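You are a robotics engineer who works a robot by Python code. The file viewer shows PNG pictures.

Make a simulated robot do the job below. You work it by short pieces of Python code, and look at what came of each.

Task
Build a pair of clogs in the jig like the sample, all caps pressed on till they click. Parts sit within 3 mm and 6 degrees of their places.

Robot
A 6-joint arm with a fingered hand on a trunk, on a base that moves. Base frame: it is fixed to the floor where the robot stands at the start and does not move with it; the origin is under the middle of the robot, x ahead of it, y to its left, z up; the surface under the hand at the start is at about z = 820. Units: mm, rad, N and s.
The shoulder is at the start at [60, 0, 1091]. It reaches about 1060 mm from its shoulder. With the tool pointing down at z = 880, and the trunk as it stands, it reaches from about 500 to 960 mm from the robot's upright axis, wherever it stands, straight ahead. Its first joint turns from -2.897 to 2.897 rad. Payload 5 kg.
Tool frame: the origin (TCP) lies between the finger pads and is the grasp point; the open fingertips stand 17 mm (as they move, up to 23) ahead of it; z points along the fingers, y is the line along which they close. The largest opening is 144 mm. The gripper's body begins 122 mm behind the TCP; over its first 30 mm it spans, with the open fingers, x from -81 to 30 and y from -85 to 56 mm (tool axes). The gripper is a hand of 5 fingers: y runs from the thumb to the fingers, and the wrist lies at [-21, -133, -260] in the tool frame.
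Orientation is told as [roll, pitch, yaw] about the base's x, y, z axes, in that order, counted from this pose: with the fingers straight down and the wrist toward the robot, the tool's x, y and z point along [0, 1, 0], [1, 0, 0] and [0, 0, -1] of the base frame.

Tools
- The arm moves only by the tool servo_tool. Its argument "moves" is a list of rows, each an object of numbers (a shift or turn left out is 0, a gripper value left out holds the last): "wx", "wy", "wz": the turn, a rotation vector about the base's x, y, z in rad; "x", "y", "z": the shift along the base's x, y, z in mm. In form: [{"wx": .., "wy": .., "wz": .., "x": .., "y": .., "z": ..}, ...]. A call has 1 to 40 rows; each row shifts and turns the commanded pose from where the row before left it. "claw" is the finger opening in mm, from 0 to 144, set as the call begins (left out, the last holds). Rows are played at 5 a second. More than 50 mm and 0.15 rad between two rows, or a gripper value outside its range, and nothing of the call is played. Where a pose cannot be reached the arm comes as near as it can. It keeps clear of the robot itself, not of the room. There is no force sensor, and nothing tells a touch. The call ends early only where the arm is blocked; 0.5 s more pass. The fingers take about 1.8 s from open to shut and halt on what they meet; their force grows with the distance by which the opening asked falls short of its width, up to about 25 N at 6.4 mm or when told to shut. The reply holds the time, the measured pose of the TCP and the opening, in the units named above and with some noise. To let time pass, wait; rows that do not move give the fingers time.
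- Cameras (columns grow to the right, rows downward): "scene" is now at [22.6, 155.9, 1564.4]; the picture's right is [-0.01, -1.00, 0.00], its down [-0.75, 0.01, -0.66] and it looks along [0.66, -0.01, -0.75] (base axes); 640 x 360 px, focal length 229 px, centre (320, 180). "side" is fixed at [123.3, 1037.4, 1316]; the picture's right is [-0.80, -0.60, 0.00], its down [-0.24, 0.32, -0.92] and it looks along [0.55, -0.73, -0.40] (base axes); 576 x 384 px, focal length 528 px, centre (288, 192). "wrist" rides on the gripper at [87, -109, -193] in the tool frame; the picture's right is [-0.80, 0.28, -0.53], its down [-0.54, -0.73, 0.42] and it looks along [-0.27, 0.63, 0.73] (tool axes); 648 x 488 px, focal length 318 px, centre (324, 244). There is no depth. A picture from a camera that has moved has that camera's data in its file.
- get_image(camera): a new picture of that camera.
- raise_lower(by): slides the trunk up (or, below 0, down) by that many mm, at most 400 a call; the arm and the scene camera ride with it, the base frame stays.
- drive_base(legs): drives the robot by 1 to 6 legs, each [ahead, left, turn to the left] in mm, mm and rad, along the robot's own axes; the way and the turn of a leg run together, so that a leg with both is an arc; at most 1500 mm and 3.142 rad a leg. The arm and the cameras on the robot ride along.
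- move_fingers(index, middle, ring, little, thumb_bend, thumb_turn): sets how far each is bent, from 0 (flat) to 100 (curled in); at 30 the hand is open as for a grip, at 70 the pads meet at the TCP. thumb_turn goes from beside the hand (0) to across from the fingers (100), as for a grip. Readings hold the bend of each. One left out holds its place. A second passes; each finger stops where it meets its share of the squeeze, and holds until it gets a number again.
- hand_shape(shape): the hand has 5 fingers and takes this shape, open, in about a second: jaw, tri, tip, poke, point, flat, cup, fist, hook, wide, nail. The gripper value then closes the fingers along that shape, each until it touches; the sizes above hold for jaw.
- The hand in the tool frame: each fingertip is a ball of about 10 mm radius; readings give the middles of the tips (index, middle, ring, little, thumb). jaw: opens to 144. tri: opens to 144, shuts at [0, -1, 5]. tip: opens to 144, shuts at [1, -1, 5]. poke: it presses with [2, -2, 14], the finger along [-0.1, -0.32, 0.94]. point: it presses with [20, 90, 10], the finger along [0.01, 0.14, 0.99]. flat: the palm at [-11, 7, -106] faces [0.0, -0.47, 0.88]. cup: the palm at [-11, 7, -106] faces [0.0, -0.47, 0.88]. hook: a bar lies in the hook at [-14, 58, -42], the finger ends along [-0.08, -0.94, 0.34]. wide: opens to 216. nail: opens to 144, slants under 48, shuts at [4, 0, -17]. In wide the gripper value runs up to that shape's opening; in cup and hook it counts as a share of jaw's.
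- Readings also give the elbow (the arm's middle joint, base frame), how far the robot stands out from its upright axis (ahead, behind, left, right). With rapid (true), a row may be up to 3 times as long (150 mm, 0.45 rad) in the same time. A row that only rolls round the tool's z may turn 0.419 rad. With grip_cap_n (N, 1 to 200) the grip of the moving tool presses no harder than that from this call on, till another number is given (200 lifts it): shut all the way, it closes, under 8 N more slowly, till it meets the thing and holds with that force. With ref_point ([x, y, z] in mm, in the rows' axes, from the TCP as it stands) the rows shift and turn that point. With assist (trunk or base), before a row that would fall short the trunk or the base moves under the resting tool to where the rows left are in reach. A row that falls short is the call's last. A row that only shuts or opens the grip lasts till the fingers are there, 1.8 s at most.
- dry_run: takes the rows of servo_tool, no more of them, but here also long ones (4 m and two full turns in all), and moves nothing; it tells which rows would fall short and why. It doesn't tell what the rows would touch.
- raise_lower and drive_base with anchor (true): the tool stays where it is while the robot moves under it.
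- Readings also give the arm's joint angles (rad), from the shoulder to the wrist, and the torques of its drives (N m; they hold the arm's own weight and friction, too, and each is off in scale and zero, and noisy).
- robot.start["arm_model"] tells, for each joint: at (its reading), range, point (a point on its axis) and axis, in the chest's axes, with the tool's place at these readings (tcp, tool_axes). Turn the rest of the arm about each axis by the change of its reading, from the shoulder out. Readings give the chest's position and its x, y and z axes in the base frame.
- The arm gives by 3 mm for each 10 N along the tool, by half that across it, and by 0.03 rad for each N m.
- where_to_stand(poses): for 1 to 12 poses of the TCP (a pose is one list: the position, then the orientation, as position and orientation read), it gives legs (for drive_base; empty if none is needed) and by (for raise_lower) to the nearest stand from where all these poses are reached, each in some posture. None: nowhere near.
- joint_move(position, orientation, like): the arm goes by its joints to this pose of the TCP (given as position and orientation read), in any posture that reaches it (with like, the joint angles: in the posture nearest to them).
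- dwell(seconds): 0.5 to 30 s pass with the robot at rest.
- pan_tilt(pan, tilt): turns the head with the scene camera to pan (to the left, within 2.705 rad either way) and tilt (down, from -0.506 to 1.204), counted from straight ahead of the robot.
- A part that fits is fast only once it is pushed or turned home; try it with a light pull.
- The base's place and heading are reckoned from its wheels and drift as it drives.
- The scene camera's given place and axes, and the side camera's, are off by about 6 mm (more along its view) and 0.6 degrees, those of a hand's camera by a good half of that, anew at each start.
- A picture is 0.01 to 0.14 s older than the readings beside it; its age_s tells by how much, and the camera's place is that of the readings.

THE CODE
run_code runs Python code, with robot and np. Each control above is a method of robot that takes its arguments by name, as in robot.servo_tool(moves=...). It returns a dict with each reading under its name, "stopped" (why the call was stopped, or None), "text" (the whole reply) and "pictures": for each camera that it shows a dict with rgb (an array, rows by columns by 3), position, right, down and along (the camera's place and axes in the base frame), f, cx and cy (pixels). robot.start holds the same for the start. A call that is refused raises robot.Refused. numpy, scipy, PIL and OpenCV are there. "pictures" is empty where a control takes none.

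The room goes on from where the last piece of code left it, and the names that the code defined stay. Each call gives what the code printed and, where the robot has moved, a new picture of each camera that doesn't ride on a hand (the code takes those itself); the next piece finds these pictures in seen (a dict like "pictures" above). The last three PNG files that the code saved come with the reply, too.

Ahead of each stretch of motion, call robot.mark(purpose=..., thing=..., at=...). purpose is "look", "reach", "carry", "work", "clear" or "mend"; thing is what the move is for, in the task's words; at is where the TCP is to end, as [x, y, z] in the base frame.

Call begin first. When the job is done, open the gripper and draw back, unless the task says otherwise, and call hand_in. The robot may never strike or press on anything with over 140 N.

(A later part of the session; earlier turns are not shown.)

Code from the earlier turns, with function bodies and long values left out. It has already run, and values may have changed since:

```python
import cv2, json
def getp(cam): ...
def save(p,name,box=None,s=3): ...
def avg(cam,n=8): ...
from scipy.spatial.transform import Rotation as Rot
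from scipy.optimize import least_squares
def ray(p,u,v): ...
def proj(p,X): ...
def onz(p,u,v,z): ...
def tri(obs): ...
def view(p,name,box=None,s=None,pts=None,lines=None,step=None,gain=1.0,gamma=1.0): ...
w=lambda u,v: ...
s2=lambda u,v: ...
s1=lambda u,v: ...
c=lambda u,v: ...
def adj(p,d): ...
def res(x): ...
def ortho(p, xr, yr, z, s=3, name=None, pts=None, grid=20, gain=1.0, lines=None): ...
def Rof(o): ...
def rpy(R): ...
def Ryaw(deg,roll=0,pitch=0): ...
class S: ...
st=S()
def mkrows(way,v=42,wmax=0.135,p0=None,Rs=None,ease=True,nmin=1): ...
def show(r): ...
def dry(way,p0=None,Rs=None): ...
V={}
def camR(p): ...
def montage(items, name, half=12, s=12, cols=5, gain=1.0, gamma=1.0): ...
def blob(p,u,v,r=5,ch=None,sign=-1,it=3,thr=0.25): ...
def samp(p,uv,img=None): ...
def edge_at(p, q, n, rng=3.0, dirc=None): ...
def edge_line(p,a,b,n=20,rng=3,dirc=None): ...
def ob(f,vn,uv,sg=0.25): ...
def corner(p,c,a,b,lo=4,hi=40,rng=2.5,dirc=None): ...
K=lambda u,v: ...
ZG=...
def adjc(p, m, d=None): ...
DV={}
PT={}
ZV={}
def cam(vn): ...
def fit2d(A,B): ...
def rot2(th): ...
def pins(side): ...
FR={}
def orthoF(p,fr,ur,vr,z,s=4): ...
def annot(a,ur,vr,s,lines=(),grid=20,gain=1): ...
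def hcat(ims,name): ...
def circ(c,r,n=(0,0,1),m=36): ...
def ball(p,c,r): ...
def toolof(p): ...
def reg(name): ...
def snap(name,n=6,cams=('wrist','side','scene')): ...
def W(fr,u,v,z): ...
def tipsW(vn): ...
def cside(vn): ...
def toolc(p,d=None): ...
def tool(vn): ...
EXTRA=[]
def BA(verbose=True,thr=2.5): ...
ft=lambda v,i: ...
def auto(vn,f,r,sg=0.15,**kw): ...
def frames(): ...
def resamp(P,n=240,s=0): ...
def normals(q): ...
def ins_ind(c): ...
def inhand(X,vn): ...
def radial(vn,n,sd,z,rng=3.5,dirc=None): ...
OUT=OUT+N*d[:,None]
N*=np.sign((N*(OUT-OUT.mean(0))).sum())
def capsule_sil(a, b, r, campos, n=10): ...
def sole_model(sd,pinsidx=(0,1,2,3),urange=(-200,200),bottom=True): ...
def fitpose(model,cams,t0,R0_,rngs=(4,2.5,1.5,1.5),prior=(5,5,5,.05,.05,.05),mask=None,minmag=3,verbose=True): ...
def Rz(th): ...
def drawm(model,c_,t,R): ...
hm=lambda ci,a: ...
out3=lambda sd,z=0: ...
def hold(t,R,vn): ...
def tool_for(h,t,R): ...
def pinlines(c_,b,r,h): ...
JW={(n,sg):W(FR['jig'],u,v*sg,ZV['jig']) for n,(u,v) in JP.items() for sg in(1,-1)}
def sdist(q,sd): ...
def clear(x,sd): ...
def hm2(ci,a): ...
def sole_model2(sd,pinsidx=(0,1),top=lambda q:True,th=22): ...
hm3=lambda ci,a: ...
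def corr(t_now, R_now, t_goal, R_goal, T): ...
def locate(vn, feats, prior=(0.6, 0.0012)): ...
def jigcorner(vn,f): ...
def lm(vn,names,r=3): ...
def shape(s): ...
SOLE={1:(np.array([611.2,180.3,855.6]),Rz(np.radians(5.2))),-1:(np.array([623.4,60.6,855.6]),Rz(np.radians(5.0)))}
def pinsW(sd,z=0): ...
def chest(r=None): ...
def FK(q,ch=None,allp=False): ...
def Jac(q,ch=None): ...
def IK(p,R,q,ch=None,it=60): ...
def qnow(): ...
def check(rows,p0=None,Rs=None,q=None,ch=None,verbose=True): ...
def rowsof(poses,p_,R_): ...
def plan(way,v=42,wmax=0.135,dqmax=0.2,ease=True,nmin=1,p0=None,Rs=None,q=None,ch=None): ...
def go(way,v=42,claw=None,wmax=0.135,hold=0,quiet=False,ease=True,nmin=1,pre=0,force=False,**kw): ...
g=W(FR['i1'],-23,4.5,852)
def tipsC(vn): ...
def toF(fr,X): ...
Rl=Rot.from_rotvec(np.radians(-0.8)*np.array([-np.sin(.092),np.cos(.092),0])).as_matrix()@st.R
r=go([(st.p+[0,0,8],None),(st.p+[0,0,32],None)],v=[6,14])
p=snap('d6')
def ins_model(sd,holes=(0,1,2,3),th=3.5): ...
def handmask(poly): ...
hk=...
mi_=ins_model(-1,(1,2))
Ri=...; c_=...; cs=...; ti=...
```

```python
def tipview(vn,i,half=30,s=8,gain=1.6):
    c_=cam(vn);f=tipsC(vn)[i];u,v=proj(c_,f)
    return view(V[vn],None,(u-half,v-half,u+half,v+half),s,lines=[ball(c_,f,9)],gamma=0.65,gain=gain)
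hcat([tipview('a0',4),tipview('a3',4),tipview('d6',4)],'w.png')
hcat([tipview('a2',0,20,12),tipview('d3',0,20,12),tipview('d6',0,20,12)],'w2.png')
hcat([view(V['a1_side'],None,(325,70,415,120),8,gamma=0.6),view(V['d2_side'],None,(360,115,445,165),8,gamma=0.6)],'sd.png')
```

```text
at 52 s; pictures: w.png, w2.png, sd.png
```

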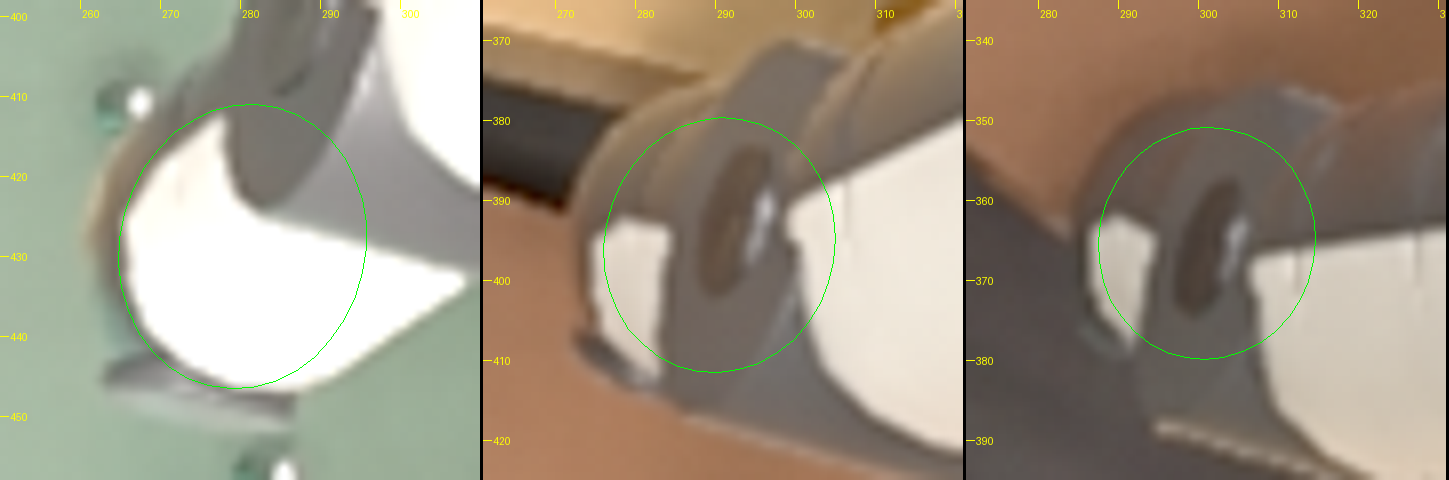

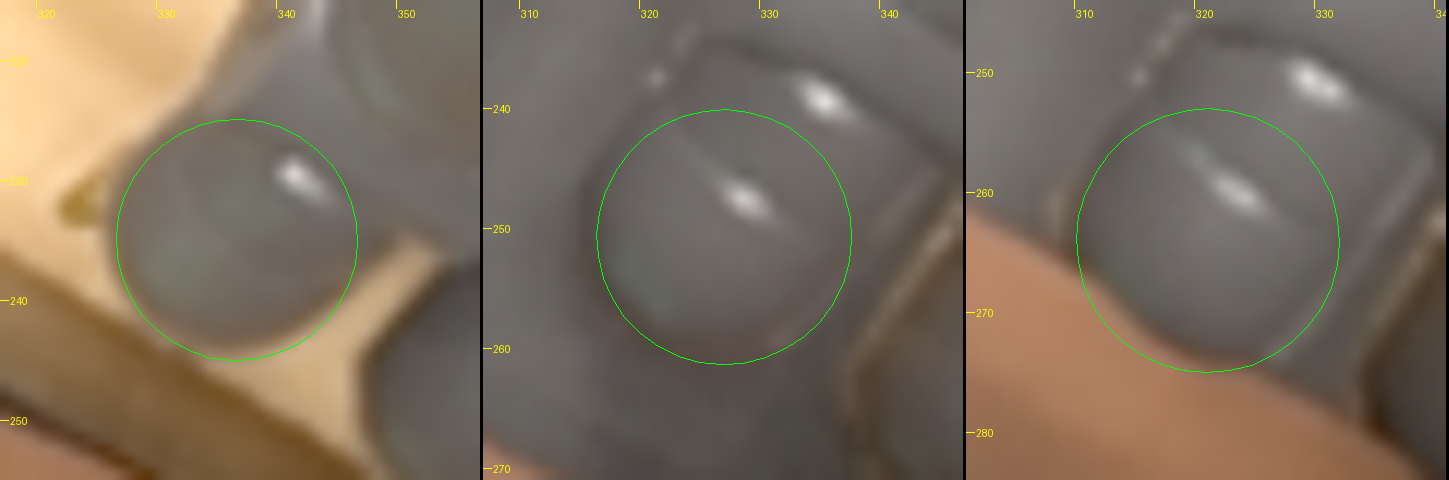

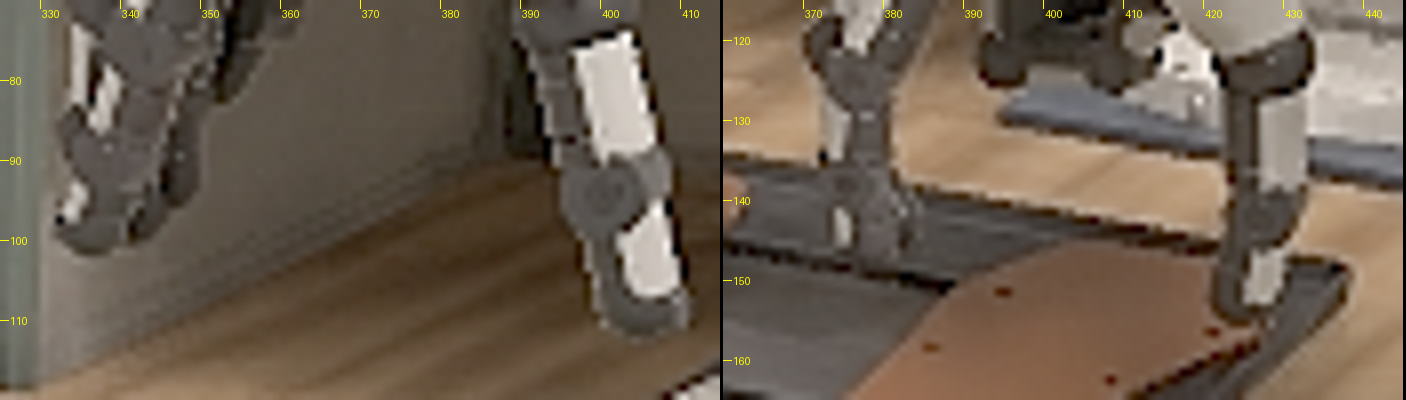

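```python
T,Qq=tool('d6'); hi=hold(ti,Ri,'d6')
pp,RR=corr(ti,Ri,ti+[2,0,6],Rz(np.radians(-84.9)),T); print(pp-st.p,np.degrees(rpy(RR))); print(plan([(pp,RR)],v=5)[3])
r=go([(pp,RR)],v=4,wmax=0.04,claw=46,grip_cap_n=12,hold=1); print(r['fingertips'])
p=snap('d7'); T,Qq=tool('d7'); c_=cam('d7')
ti,Ri=fitpose(mi_,[c_],T+Qq@hi[0],Qq@hi[1],mask=hk,rngs=(4,3,2,1.5))
print('tips in insole frame',((tipsC('d7')[[0,1,4]]-ti)@Ri).round(1).tolist())
hcat([view(V['d7'],None,(170,170,490,488),2.4,lines=[proj(c_,out3(-1)@Ri.T+ti)]+[ball(c_,f,9) for f in tipsC('d7')[[0,1,4]]],gamma=0.7),view(V['d7_side'],None,(355,115,445,185),8,gamma=0.7,lines=[proj(cs,out3(-1)@Ri.T+ti)])],'w.png')
```

```text
[3.11 0.2  4.62] [-0.52  6.09  5.24]
{'n': 4, 'err': np.float64(0.0), 'q6': np.float64(0.38), 'marg': np.float64(0.47), 'q': array([ 0.39,  0.36,  2.  ,  0.57,  0.44, -1.18])}
t 53.8 pos [680.1, -157.2, 875.7] rpy [-0.69  6.36  4.87] err [ 0.3 -0.6  1.1] open 56.3 stopped None
[[12.0, 35.3, 4.5], [-13.2, 36.6, 6.5], [-36.0, -5.7, -94.4], [-52.9, -8.3, -99.8], [-0.1, -44.5, 4.0]]
fit [ 671.84 -181.64  865.82] rpy [  0.36   1.58 -85.22] n 78 med px 0.12 sd [0.15 0.14 0.29 0.13 0.22 0.09]
tips in insole frame [[-35.1, 45.2, -0.5], [-9.9, 46.3, -1.6], [-23.2, -34.0, 9.8]]
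at 54 s; pictures: scene, side, w.png
```

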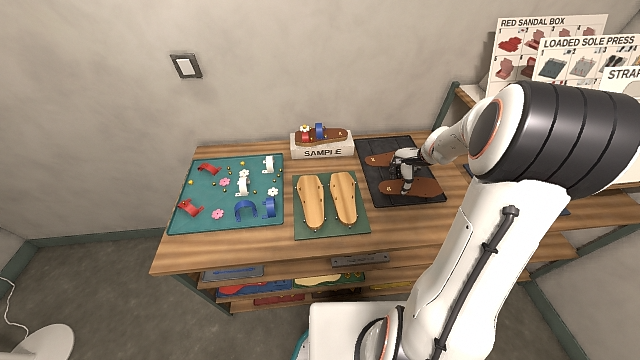

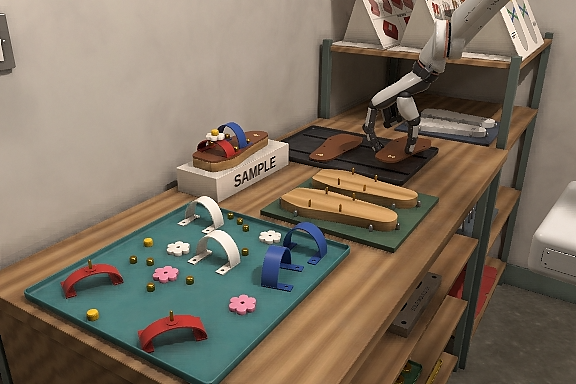

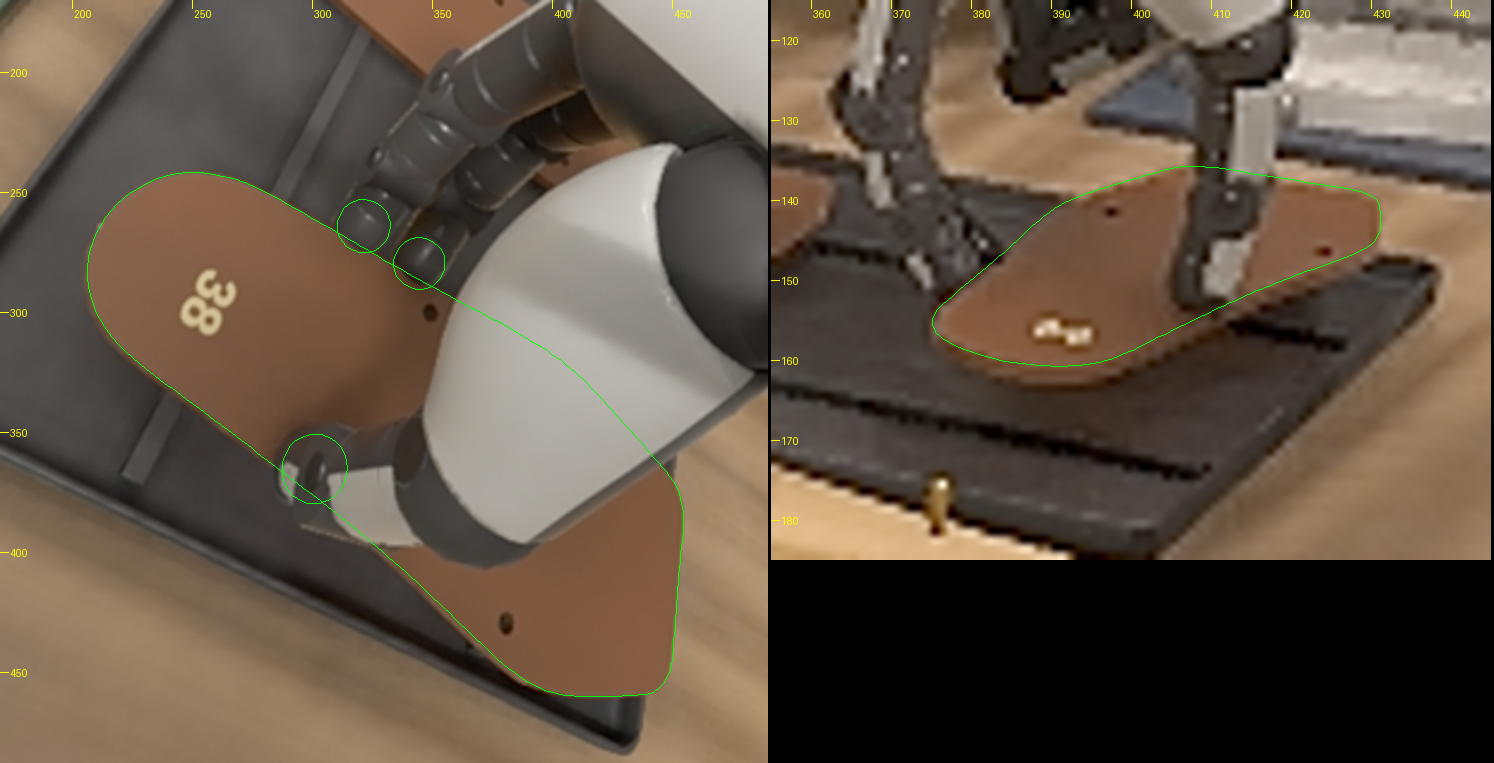

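```python
def sole_model3(sd,pinsidx=(0,1,2,3),outline=True,z0=0):
    def f(cp):
        out=[]
        if outline:
            for q,nn in zip(OUT[::2],N[::2]):
                X=np.array([q[0],q[1]*sd,0]);n3=np.array([nn[0],nn[1]*sd,0]);t3=np.array([-n3[1],n3[0],0]); out.append((X,n3,t3,(-1,-1,-0.6),0.7))
        for i in pinsidx:
            P=pins(sd)[i]
            for X,n3,t3 in capsule_sil([*P,z0],[*P,14],2.0,cp): out.append((X,n3,t3,None,1.0))
        return out
    return f
HP=[(318,215),(322,250),(345,270),(358,290),(343,335),(275,372),(258,420),(262,455),(340,450),(400,410),(500,330),(648,488),(648,140),(400,140),(345,180)]
flat=(3,3,0.05,1e-4,1e-4,0.03)
for sd,vns in ((1,('d0','c3','c4')),(-1,('d0','d1'))):
    for vn in vns:
        t_,R_=fitpose(sole_model3(sd),[cam(vn)],np.r_[SOLE[sd][0][:2],ZV['jig']+22],SOLE[sd][1],mask=handmask(HP),prior=(3,3,3,1e-4,1e-4,0.03),rngs=(3,2,1.5))
hi=hold(ti,Ri,'d7')
tp,Q=tool_for(hi,np.r_[SOLE[-1][0][:2],884],SOLE[-1][1]); print(tp,np.degrees(rpy(Q)))
mid=Rot.from_rotvec([0,0,np.radians(12)]).as_matrix()@st.R
way=[(st.p+[0,10,30],mid),(tp+[4,-10,10],Rot.from_rotvec([0,0,np.radians(-4)]).as_matrix()@Q),(tp,Q)]
print(plan(way,v=[16,30,10],wmax=0.11)[3])
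```

```text
fit [610.92 180.67 854.94] rpy [0.   0.   5.09] n 71 med px 0.23 sd [0.08 0.07 0.47 0.   0.   0.09]
fit [610.94 180.48 854.89] rpy [-0.    0.    5.14] n 62 med px 0.21 sd [0.07 0.07 0.34 0.   0.   0.07]
fit [610.84 180.35 856.  ] rpy [-0.    0.    5.19] n 64 med px 0.2 sd [0.07 0.06 0.25 0.   0.   0.05]
fit [623.26  61.17 856.37] rpy [-0.   -0.    5.66] n 138 med px 0.18 sd [0.06 0.11 0.22 0.   0.   0.07]
fit [622.55  60.53 855.76] rpy [ 0.   -0.    5.21] n 73 med px 0.1 sd [0.12 0.08 0.24 0.   0.   0.06]
[599.15  69.19 892.62] [-2.35  6.71 94.87]
{'n': 17, 'err': np.float64(0.0), 'q6': np.float64(0.44), 'marg': np.float64(0.55), 'q': array([ 0.06,  0.33,  1.97,  0.33,  1.16, -2.45])}
at 54 s; pictures: none, as the robot has not moved
```

```python
SOLE[1]=(np.array([610.9,180.5,855.4]),Rz(np.radians(5.14))); SOLE[-1]=(np.array([622.9,60.8,855.4]),Rz(np.radians(5.35)))
tp,Q=tool_for(hi,np.r_[SOLE[-1][0][:2],886],SOLE[-1][1])
way=[(st.p+[0,10,30],mid),(tp+[4,-10,10],Rot.from_rotvec([0,0,np.radians(-4)]).as_matrix()@Q),(tp,Q)]
r=go(way,v=[16,30,10],wmax=0.11); print(r['fingertips'])
p=snap('e0'); T,Qq=tool('e0'); c_=cam('e0')
ti,Ri=fitpose(mi_,[c_],T+Qq@hi[0],Qq@hi[1],mask=hk,rngs=(4,3,2,1.5))
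def solelines(c_,sd,z=0): t,R=SOLE[sd]; return [proj(c_,out3(sd,z)@R.T+t)]+sum([pinlines(c_,b,2,16) for b in pinsW(sd,0)],[])
view(p,'w.png',lines=[proj(c_,out3(-1)@Ri.T+ti)]+solelines(c_,1)+solelines(c_,-1),gamma=0.8)
view(V['e0_side'],'sd.png',(290,140,430,230),lines=[proj(cs,out3(-1)@Ri.T+ti)],gamma=0.8)
```

```text
t 58.2 pos [597.9, 69.3, 895.8] rpy [-2.58  6.59 95.  ] err [-0.7  0.1  1.2] open 54.0 stopped None
[[11.2, 35.0, 5.8], [-13.2, 36.6, 6.5], [-36.0, -5.7, -94.4], [-52.9, -8.3, -99.8], [1.1, -43.4, 4.4]]
fit [623.32  59.57 885.59] rpy [ 0.13 -1.89  4.35] n 88 med px 0.14 sd [0.14 0.13 0.28 0.23 0.14 0.08]
at 58 s; pictures: scene, side, w.png, sd.png
```

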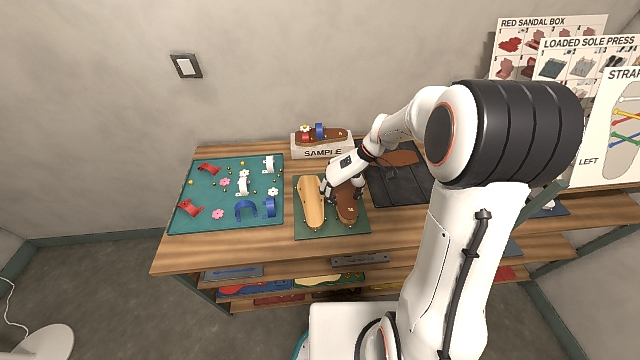

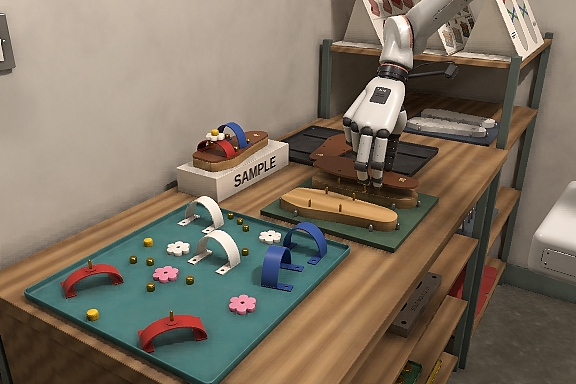

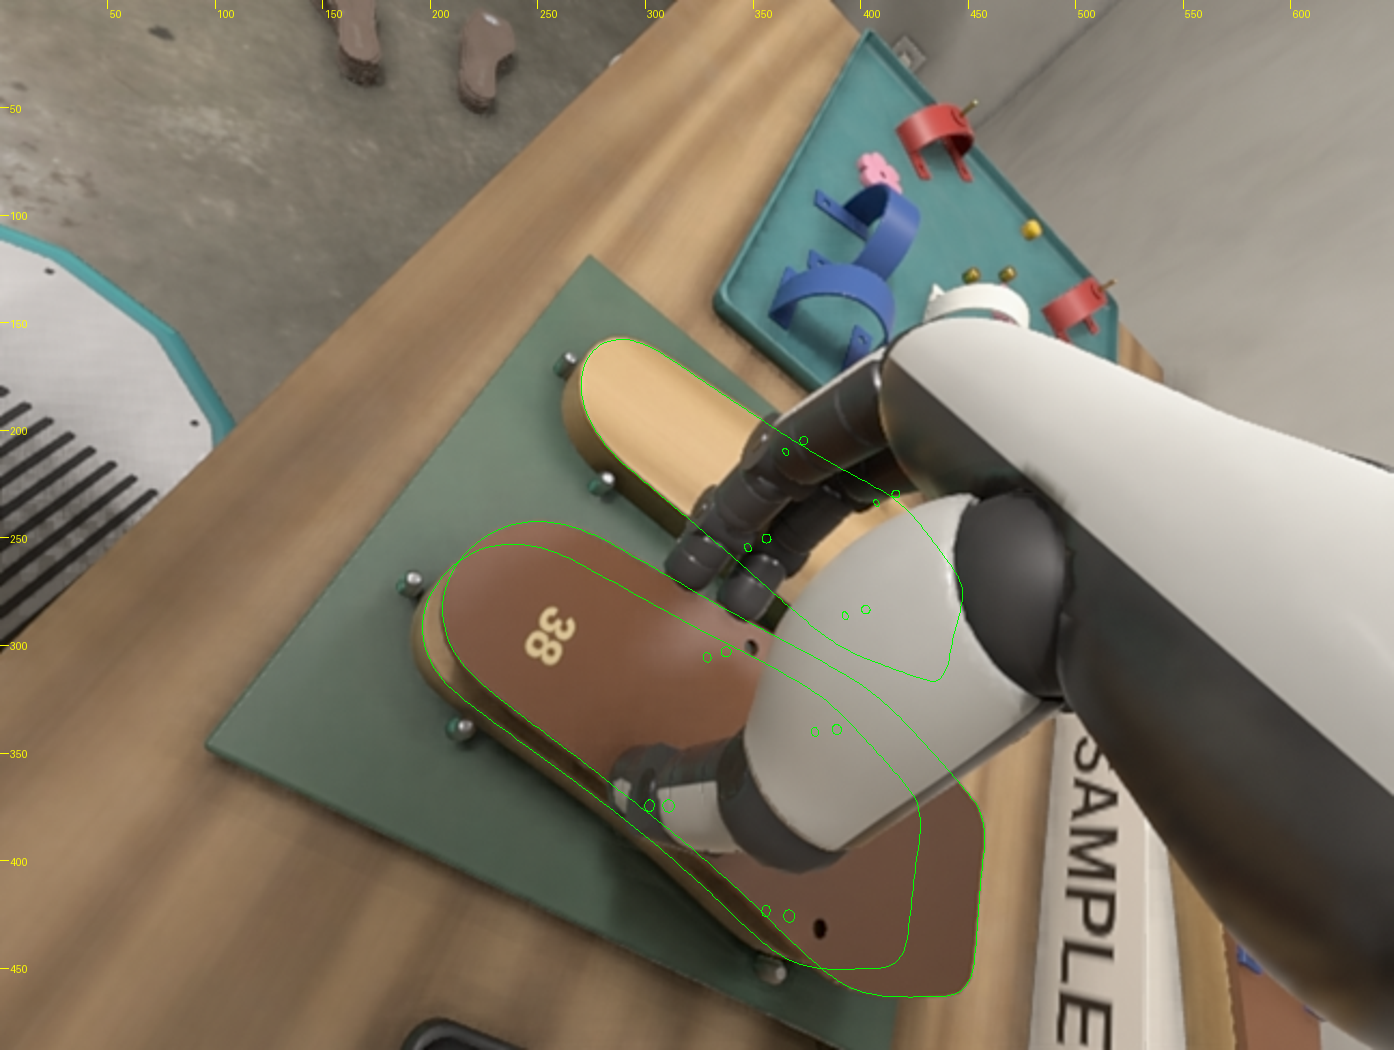

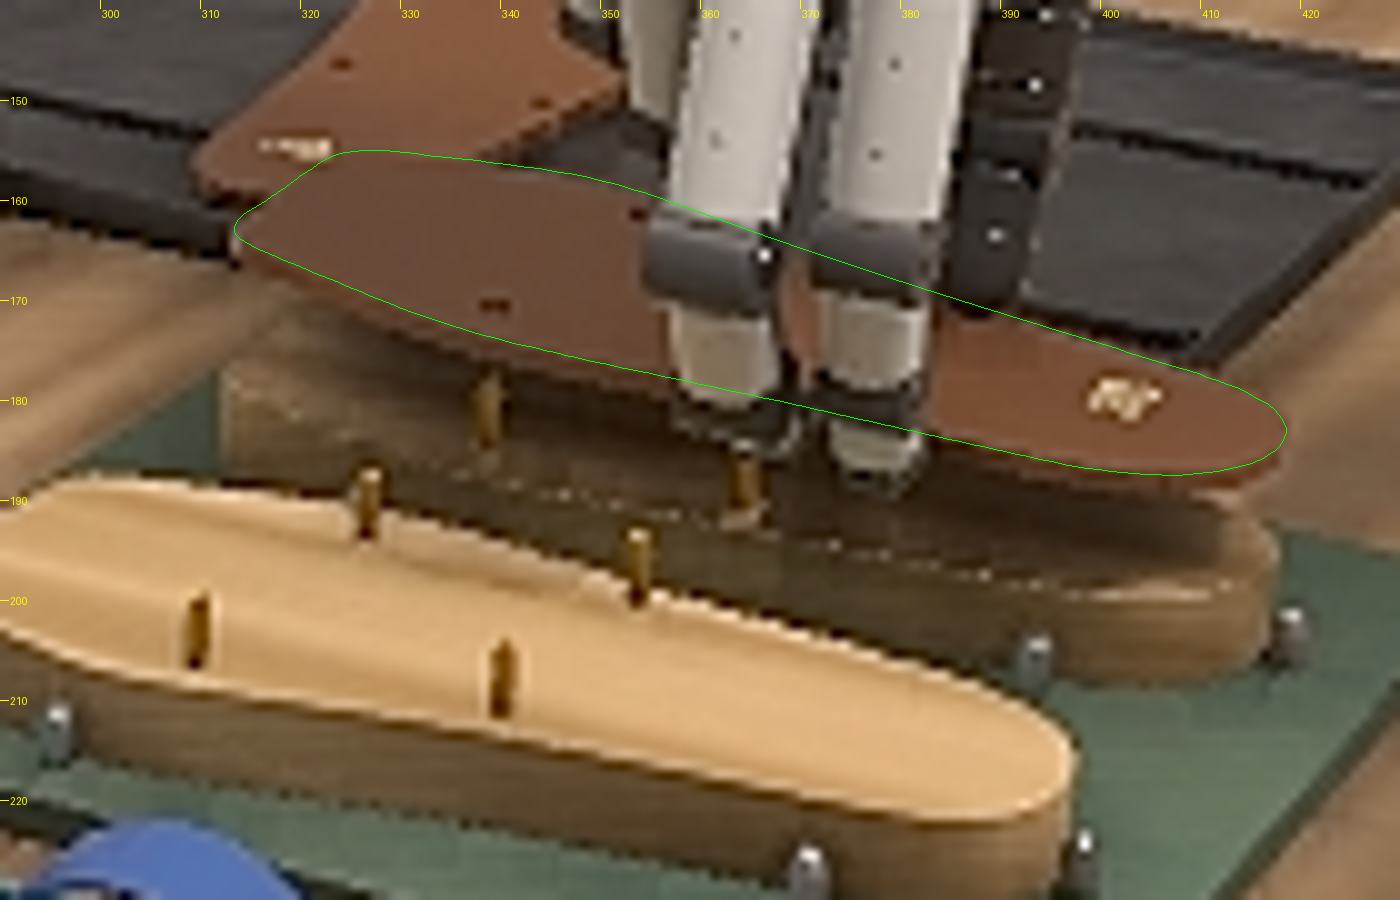

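```python
E0=V['e0']
ob('jNL','e0',corner(E0,K(589,255),K(206,746),K(780,410)),0.3)
ob('jNR','e0',corner(E0,K(206,746),K(589,255),K(850,1045)),0.3); ZG['jig'].append('jNR')
ob('jNR','side',(150+1444/5,100+488/5),0.5)
EXTRA[:]=[lambda Z,X:((X['jNL']+X['jFR']-X['jFL']-X['jNR'])[:2])/0.3]
ob('b2b','e0',blob(E0,*K(826,202),r=2.5),0.4); ob('b1b','e0',blob(E0,*K(859,342),r=2.5),0.4)
BA(False); print(DV['e0']*[1,1,1,57.3,57.3,57.3],[PT[f] for f in ZG['jig']])
c_=cam('e0'); cs=cam('side'); T,Qq=tool('e0')
ti,Ri=fitpose(mi_,[c_],ti,Ri,mask=hk,rngs=(3,2,1.5))
insP=proj(c_,out3(-1)@Ri.T+ti).astype(np.float32)
mk=lambda ci,a: hk(ci,a) or cv2.pointPolygonTest(insP,(float(a[0]),float(a[1])),True)>-2.5
for sd in(1,-1): fitpose(sole_model3(sd,()),[c_],*SOLE[sd],mask=mk,prior=(3,3,0.1,1e-4,1e-4,0.02),rngs=(3,2,1.5))
hcat([view(E0,None,(170,140,400,470),3,lines=solelines(c_,1)[:1]+solelines(c_,-1)[:1]+sum([pinlines(c_,b,3.5,15) for b in JW.values()],[]),gamma=0.7),
 view(V['e0_side'],None,(320,150,380,205),14,lines=solelines(cs,1)[1:]+solelines(cs,-1)[1:]+[proj(cs,circ(np.r_[q,0]@Ri.T+ti,2.7)) for q in pins(-1)],gamma=0.7)],'w.png')
```

```text
cost 67.4 n 298
wrist [-1.36  4.49 -2.71  0.06 -0.25 -0.07] +- [0.52 0.47 0.76 0.06 0.06 0.07]
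side [ 4.12  0.33 -1.88 -0.32  0.08 -0.28] +- [2.36 2.03 2.43 0.09 0.1  0.09]
scene [-1.77 -0.48  1.42  0.05 -0.3   0.07] +- [4.45 4.16 4.35 0.24 0.26 0.36]
{'jig': (833.1, 0.9), 'ins': (834.4, 0.9), 'fl': (831.6, 1.2), 'tab': (826.6, 1.1), 'sole': (852.4, 1.0), 'pt': (867.5, 1.1)}
  out i2_tr a2 [ 0.11 -0.34]
  out jFR a1 [-0.83 -0.69]
  out jNL a0 [-1.37  0.07]
tips [[0.8, 0.2], [0.4, 0.3], [0.6, 0.2], [0.8, -0.3], [-0.4, 0.5], [-0.7, 0.0], [-0.7, 0.0]]
[ 0.24 -0.68  0.18 -0.04  0.    0.01] [array([767.42, 269.86, 833.13]), array([792.27,   1.81, 833.04]), array([470.29, 242.31, 833.01]), array([555.64, 183.22, 833.06]), array([495.08, -25.36, 833.04])]
fit [623.45  58.04 886.09] rpy [ 0.14 -1.87  4.27] n 90 med px 0.14 sd [0.14 0.13 0.28 0.24 0.14 0.08]
fit [610.31 180.08 855.4 ] rpy [0.   0.   5.34] n 34 med px 0.05 sd [0.15 0.47 0.05 0.   0.   0.41]
fit [622.77  59.63 855.4 ] rpy [0.   0.   5.17] n 14 med px 0.16 sd [0.22 0.18 0.05 0.   0.   0.14]
at 58 s; pictures: w.png
```

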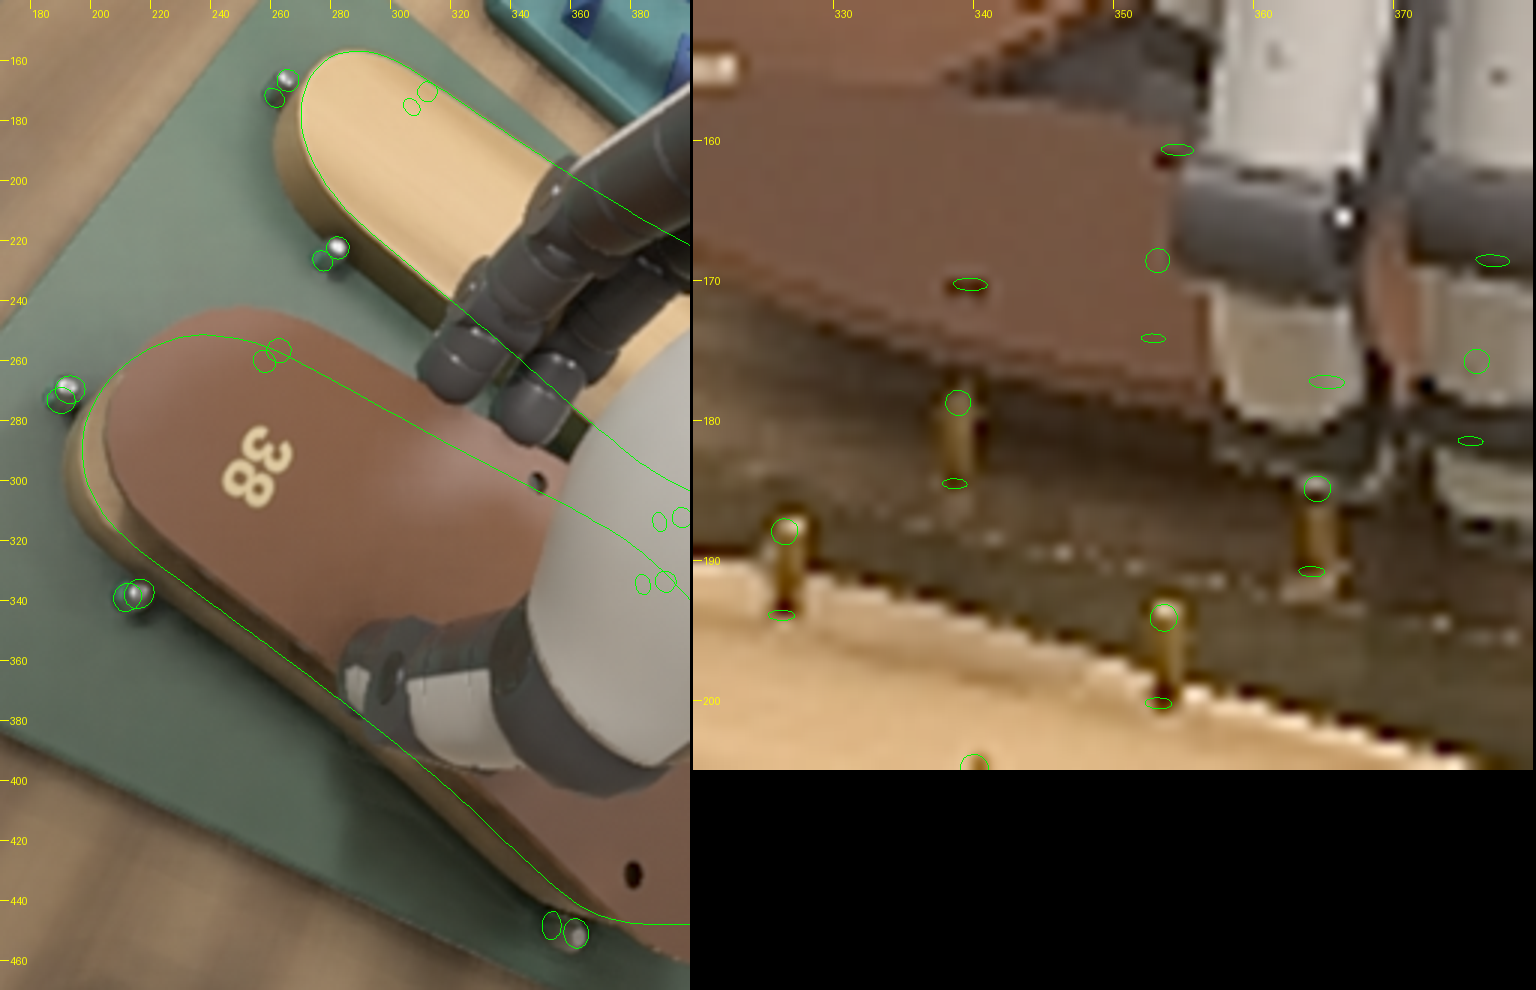

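```python
hi=hold(ti,Ri,'e0')
pp,RR=corr(ti,Ri,np.array([622.7,59.9,878.6]),Rz(np.radians(5.25)),T); print(pp-st.p)
r=go([(pp,RR)],v=3.5); print(r['fingertips'])
def sole_model4(sd,bottom=True):
    def f(cp):
        out=[]
        for q,nn in zip(OUT,N):
            X=np.array([q[0],q[1]*sd,0]);n3=np.array([nn[0],nn[1]*sd,0]);t3=np.array([-n3[1],n3[0],0]); out.append((X,n3,t3,(-1,-1,-0.6),0.7))
            if bottom and n3@(cp-X)/np.linalg.norm(cp-X)>0.1: out.append((X-[0,0,22],n3,t3,(-1,0.7,0.7),0.5))
        return out
    return f
def measure_ins(vn,sd,hi,mdl,hk):
    T,Qq=tool(vn); c_=cam(vn)
    ti,Ri=fitpose(mdl,[c_],T+Qq@hi[0],Qq@hi[1],mask=hk,rngs=(4,3,2,1.5))
    insP=proj(c_,out3(sd)@Ri.T+ti).astype(np.float32); insB=proj(c_,out3(sd,-4)@Ri.T+ti).astype(np.float32)
    mk=lambda ci,a: hk(ci,a) or max(cv2.pointPolygonTest(P_,(float(a[0]),float(a[1])),True) for P_ in(insP,insB))>-2
    so={s_:fitpose(sole_model4(s_),[c_],*SOLE[s_],mask=mk,prior=(3,3,0.1,1e-4,1e-4,0.01),rngs=(3,2,1.5),minmag=2) for s_ in(1,-1)}
    return ti,Ri,T,so
print('e0 again'); measure_ins('e0',-1,hi,mi_,hk)
p=snap('e1'); ti,Ri,T,so=measure_ins('e1',-1,hi,mi_,hk); c_=cam('e1')
hcat([view(p,None,(170,140,470,488),2.6,lines=[proj(c_,out3(s_,z)@so[s_][1].T+so[s_][0]) for s_ in(1,-1) for z in(0,-22)],gamma=0.7),
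 view(V['e1_side'],None,(320,150,380,205),12,lines=solelines(cs,-1)[1:]+[proj(cs,circ(np.r_[q,0]@Ri.T+ti,2.7)) for q in pins(-1)],gamma=0.7)],'w.png')
```

```text
[-0.62  1.5  -6.75]
t 59.0 pos [598.1, 69.4, 888.8] rpy [-0.8   6.99 96.2 ] err [ 0.1 -1.3  0.9] open 53.7 stopped None
[[11.2, 35.0, 5.8], [-13.2, 36.6, 6.5], [-36.0, -5.7, -94.4], [-52.9, -8.3, -99.8], [0.1, -43.9, 5.3]]
e0 again
fit [623.44  58.03 886.1 ] rpy [ 0.13 -1.87  4.27] n 89 med px 0.14 sd [0.14 0.13 0.28 0.24 0.14 0.08]
fit [610.34 180.15 855.4 ] rpy [ 0.  -0.   5.3] n 103 med px 0.09 sd [0.1  0.32 0.05 0.   0.   0.28]
fit [622.95  59.33 855.4 ] rpy [-0.    0.    4.99] n 87 med px 0.16 sd [0.16 0.08 0.05 0.   0.   0.07]
fit [623.36  60.79 878.42] rpy [-0.39  0.19  5.96] n 88 med px 0.13 sd [0.13 0.14 0.3  0.24 0.15 0.08]
fit [611.06 181.13 855.39] rpy [-0.   -0.    5.16] n 95 med px 0.09 sd [0.11 0.29 0.05 0.   0.   0.24]
fit [624.49  60.33 855.4 ] rpy [0.   0.   5.36] n 77 med px 0.24 sd [0.24 0.1  0.05 0.   0.   0.11]
at 59 s; pictures: scene, side, w.png
```

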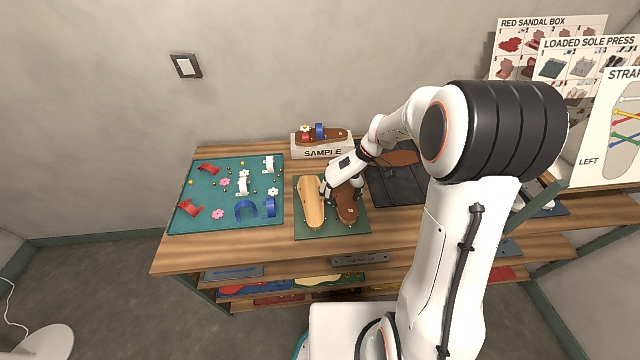

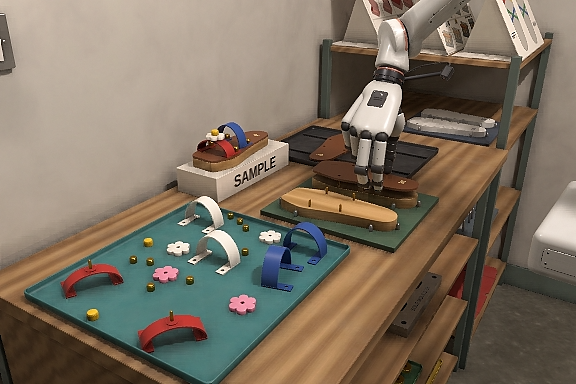

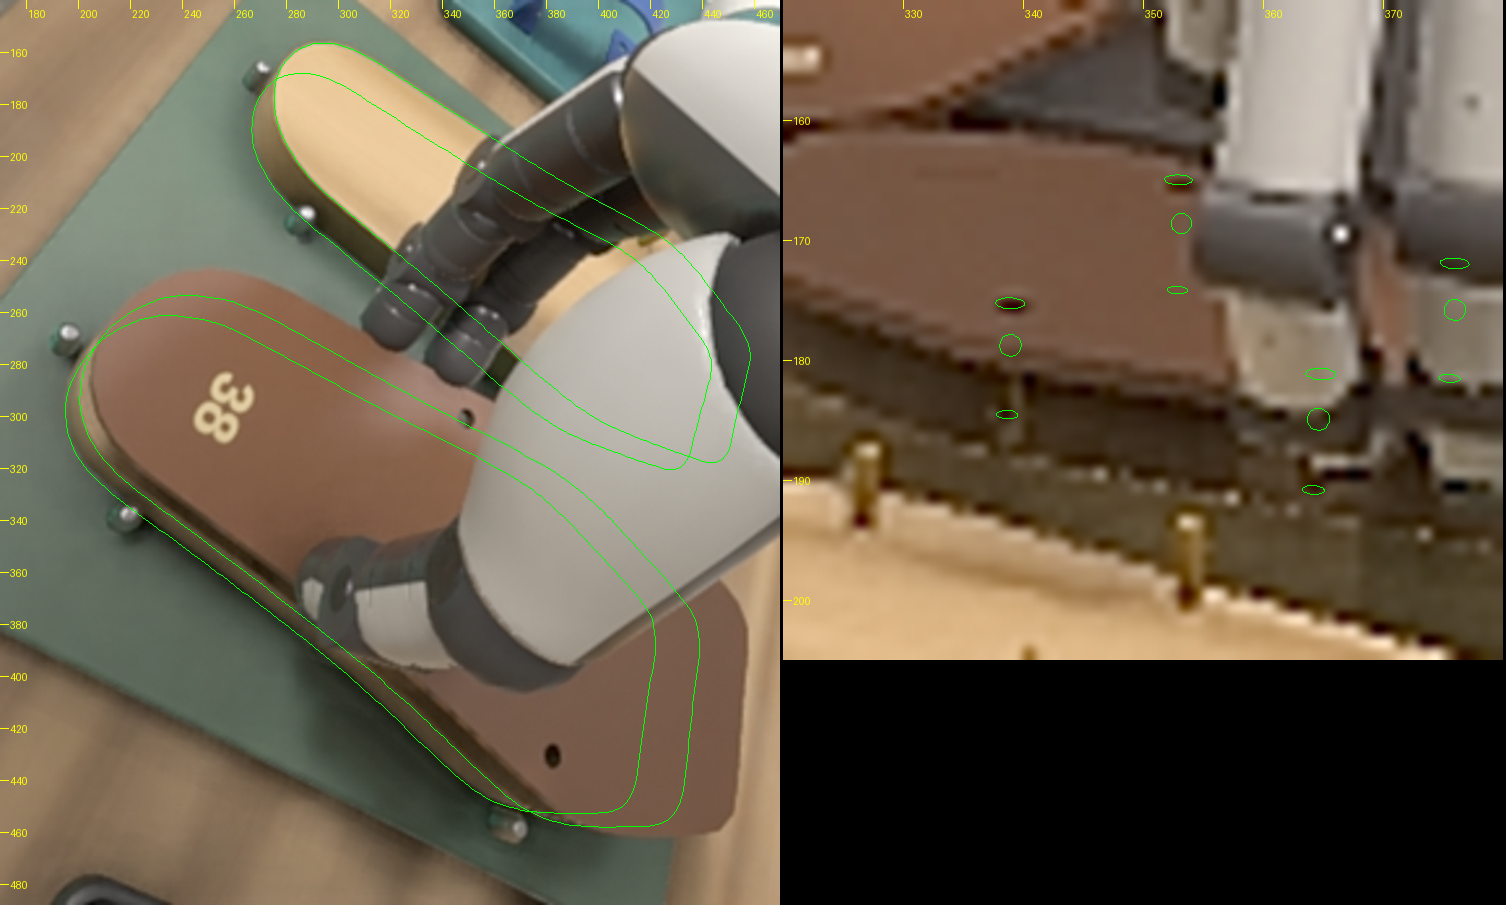

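```python
hi=hold(ti,Ri,'e1')
pp,RR=corr(ti,Ri,np.array([623.7,60.7,876.8]),Rz(np.radians(5.35)),T); print(pp-st.p)
r=go([(pp,RR),(pp+[0,0,-8.5],None)],v=[1.7,3],ease=False); print(r['fingertips'],r['joint torques'],st.log[-2][2]['joint torques'])
p=snap('e2'); ti,Ri,T,so=measure_ins('e2',-1,hi,mi_,hk); c_=cam('e2'); print(hold(ti,Ri,'e2')[0],hi[0])
hcat([view(p,None,(170,140,470,488),2.6,gamma=0.7),view(V['e2_side'],None,(310,150,425,215),7,gamma=0.7)],'w.png')
```

```text
[ 0.41  0.1  -1.61]
t 60.2 pos [598.1, 70.2, 878.1] rpy [-0.63  6.47 95.57] err [-0.3 -0.6  0.3] open 53.7 stopped None
[[11.2, 35.0, 5.8], [-13.2, 36.6, 6.5], [-36.0, -5.7, -94.4], [-52.9, -8.3, -99.8], [0.1, -43.9, 5.3]] [-0.14, -24.02, 0.35, -12.8, 2.02, 1.25, 0.06] [-0.14, -23.91, 0.32, -12.39, 2.06, 1.22, 0.11]
fit [623.41  61.63 867.5 ] rpy [0.4  0.04 5.37] n 86 med px 0.12 sd [0.15 0.15 0.35 0.24 0.16 0.09]
fit [610.66 180.77 855.39] rpy [-0.   -0.    5.28] n 95 med px 0.12 sd [0.11 0.35 0.05 0.   0.   0.3 ]
fit [622.76  60.87 855.4 ] rpy [ 0.   -0.    4.93] n 71 med px 0.14 sd [0.19 0.08 0.05 0.   0.   0.07]
[-23.23 -10.34  10.96] [-23.27 -10.43  10.69]
at 60 s; pictures: scene, side, w.png
```

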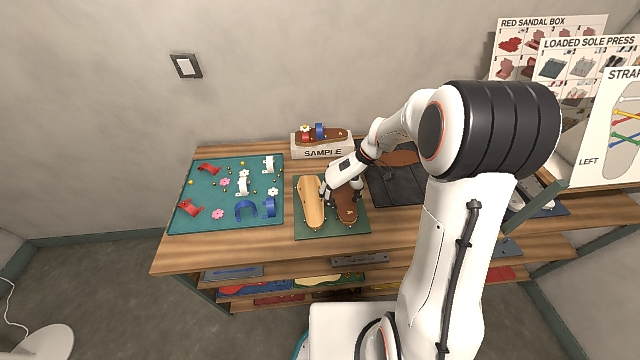

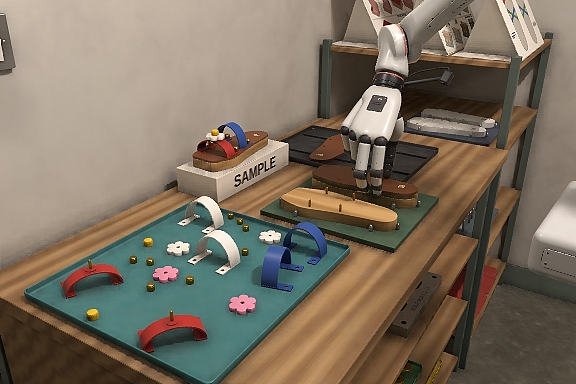

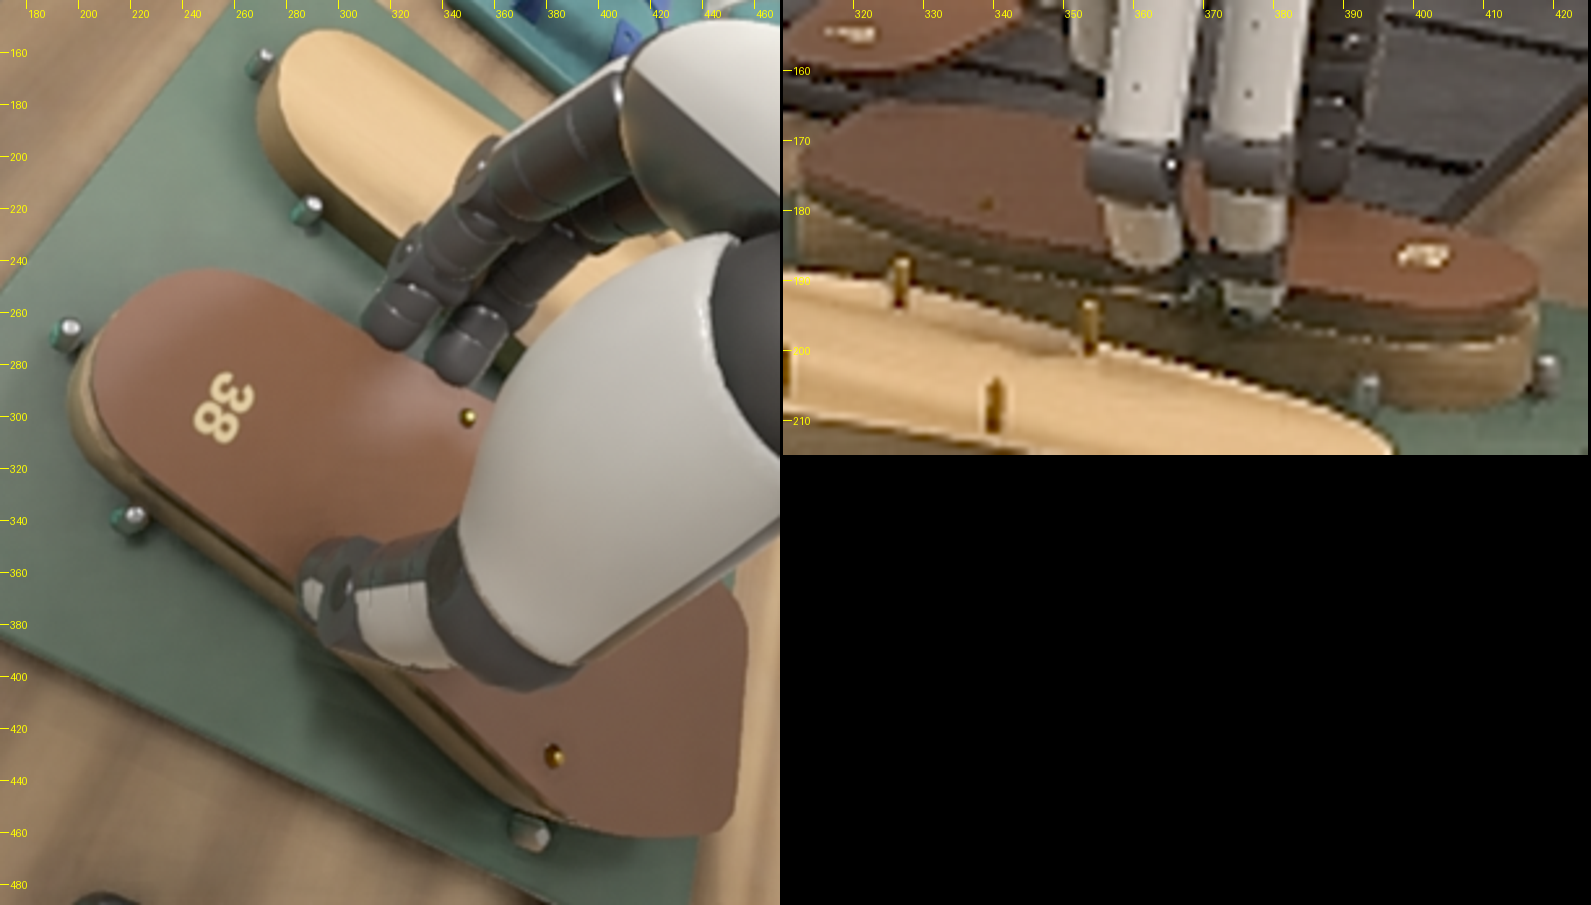

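```python
r=go([(st.p+[0,-0.3,-7.8],None)],v=4); print(r['joint torques'])
robot.mark(purpose="clear",thing="right insole",at=[605,55,915])
r=go([(st.p,None)],claw=86,hold=2); print(r['fingertips'])
r=go([(st.p+[0,0,28],None),(st.p+[18,-12,50],Ryaw(88))],v=22)
p=snap('e3'); c_=cam('e3')
hcat([view(p,None,(130,130,470,488),2.6,gamma=0.7),view(V['e3_side'],None,(300,150,425,215),6,gamma=0.7)],'w.png')
```

```text
t 60.8 pos [599.0, 69.1, 870.3] rpy [-0.63  6.47 95.57] err [ 0.6 -1.4  0.3] open 53.7 stopped None
[0.27, -24.3, 0.41, -12.62, 1.95, 1.21, 0.04]
t 62.9 pos [598.8, 69.1, 870.5] rpy [-0.74  6.53 95.68] err [ 0.4 -1.4  0.5] open 88.0 stopped None
[[12.6, 53.2, 6.6], [-13.2, 52.7, 6.1], [-34.7, -9.8, -78.8], [-51.5, -12.0, -88.2], [-0.3, -55.0, 4.2]]
t 64.2 pos [616.7, 55.8, 921.0] rpy [-0.11  0.11 88.01] err [ 0.3 -2.7  1. ] open 88.2 stopped None
at 64 s; pictures: scene, side, w.png
```

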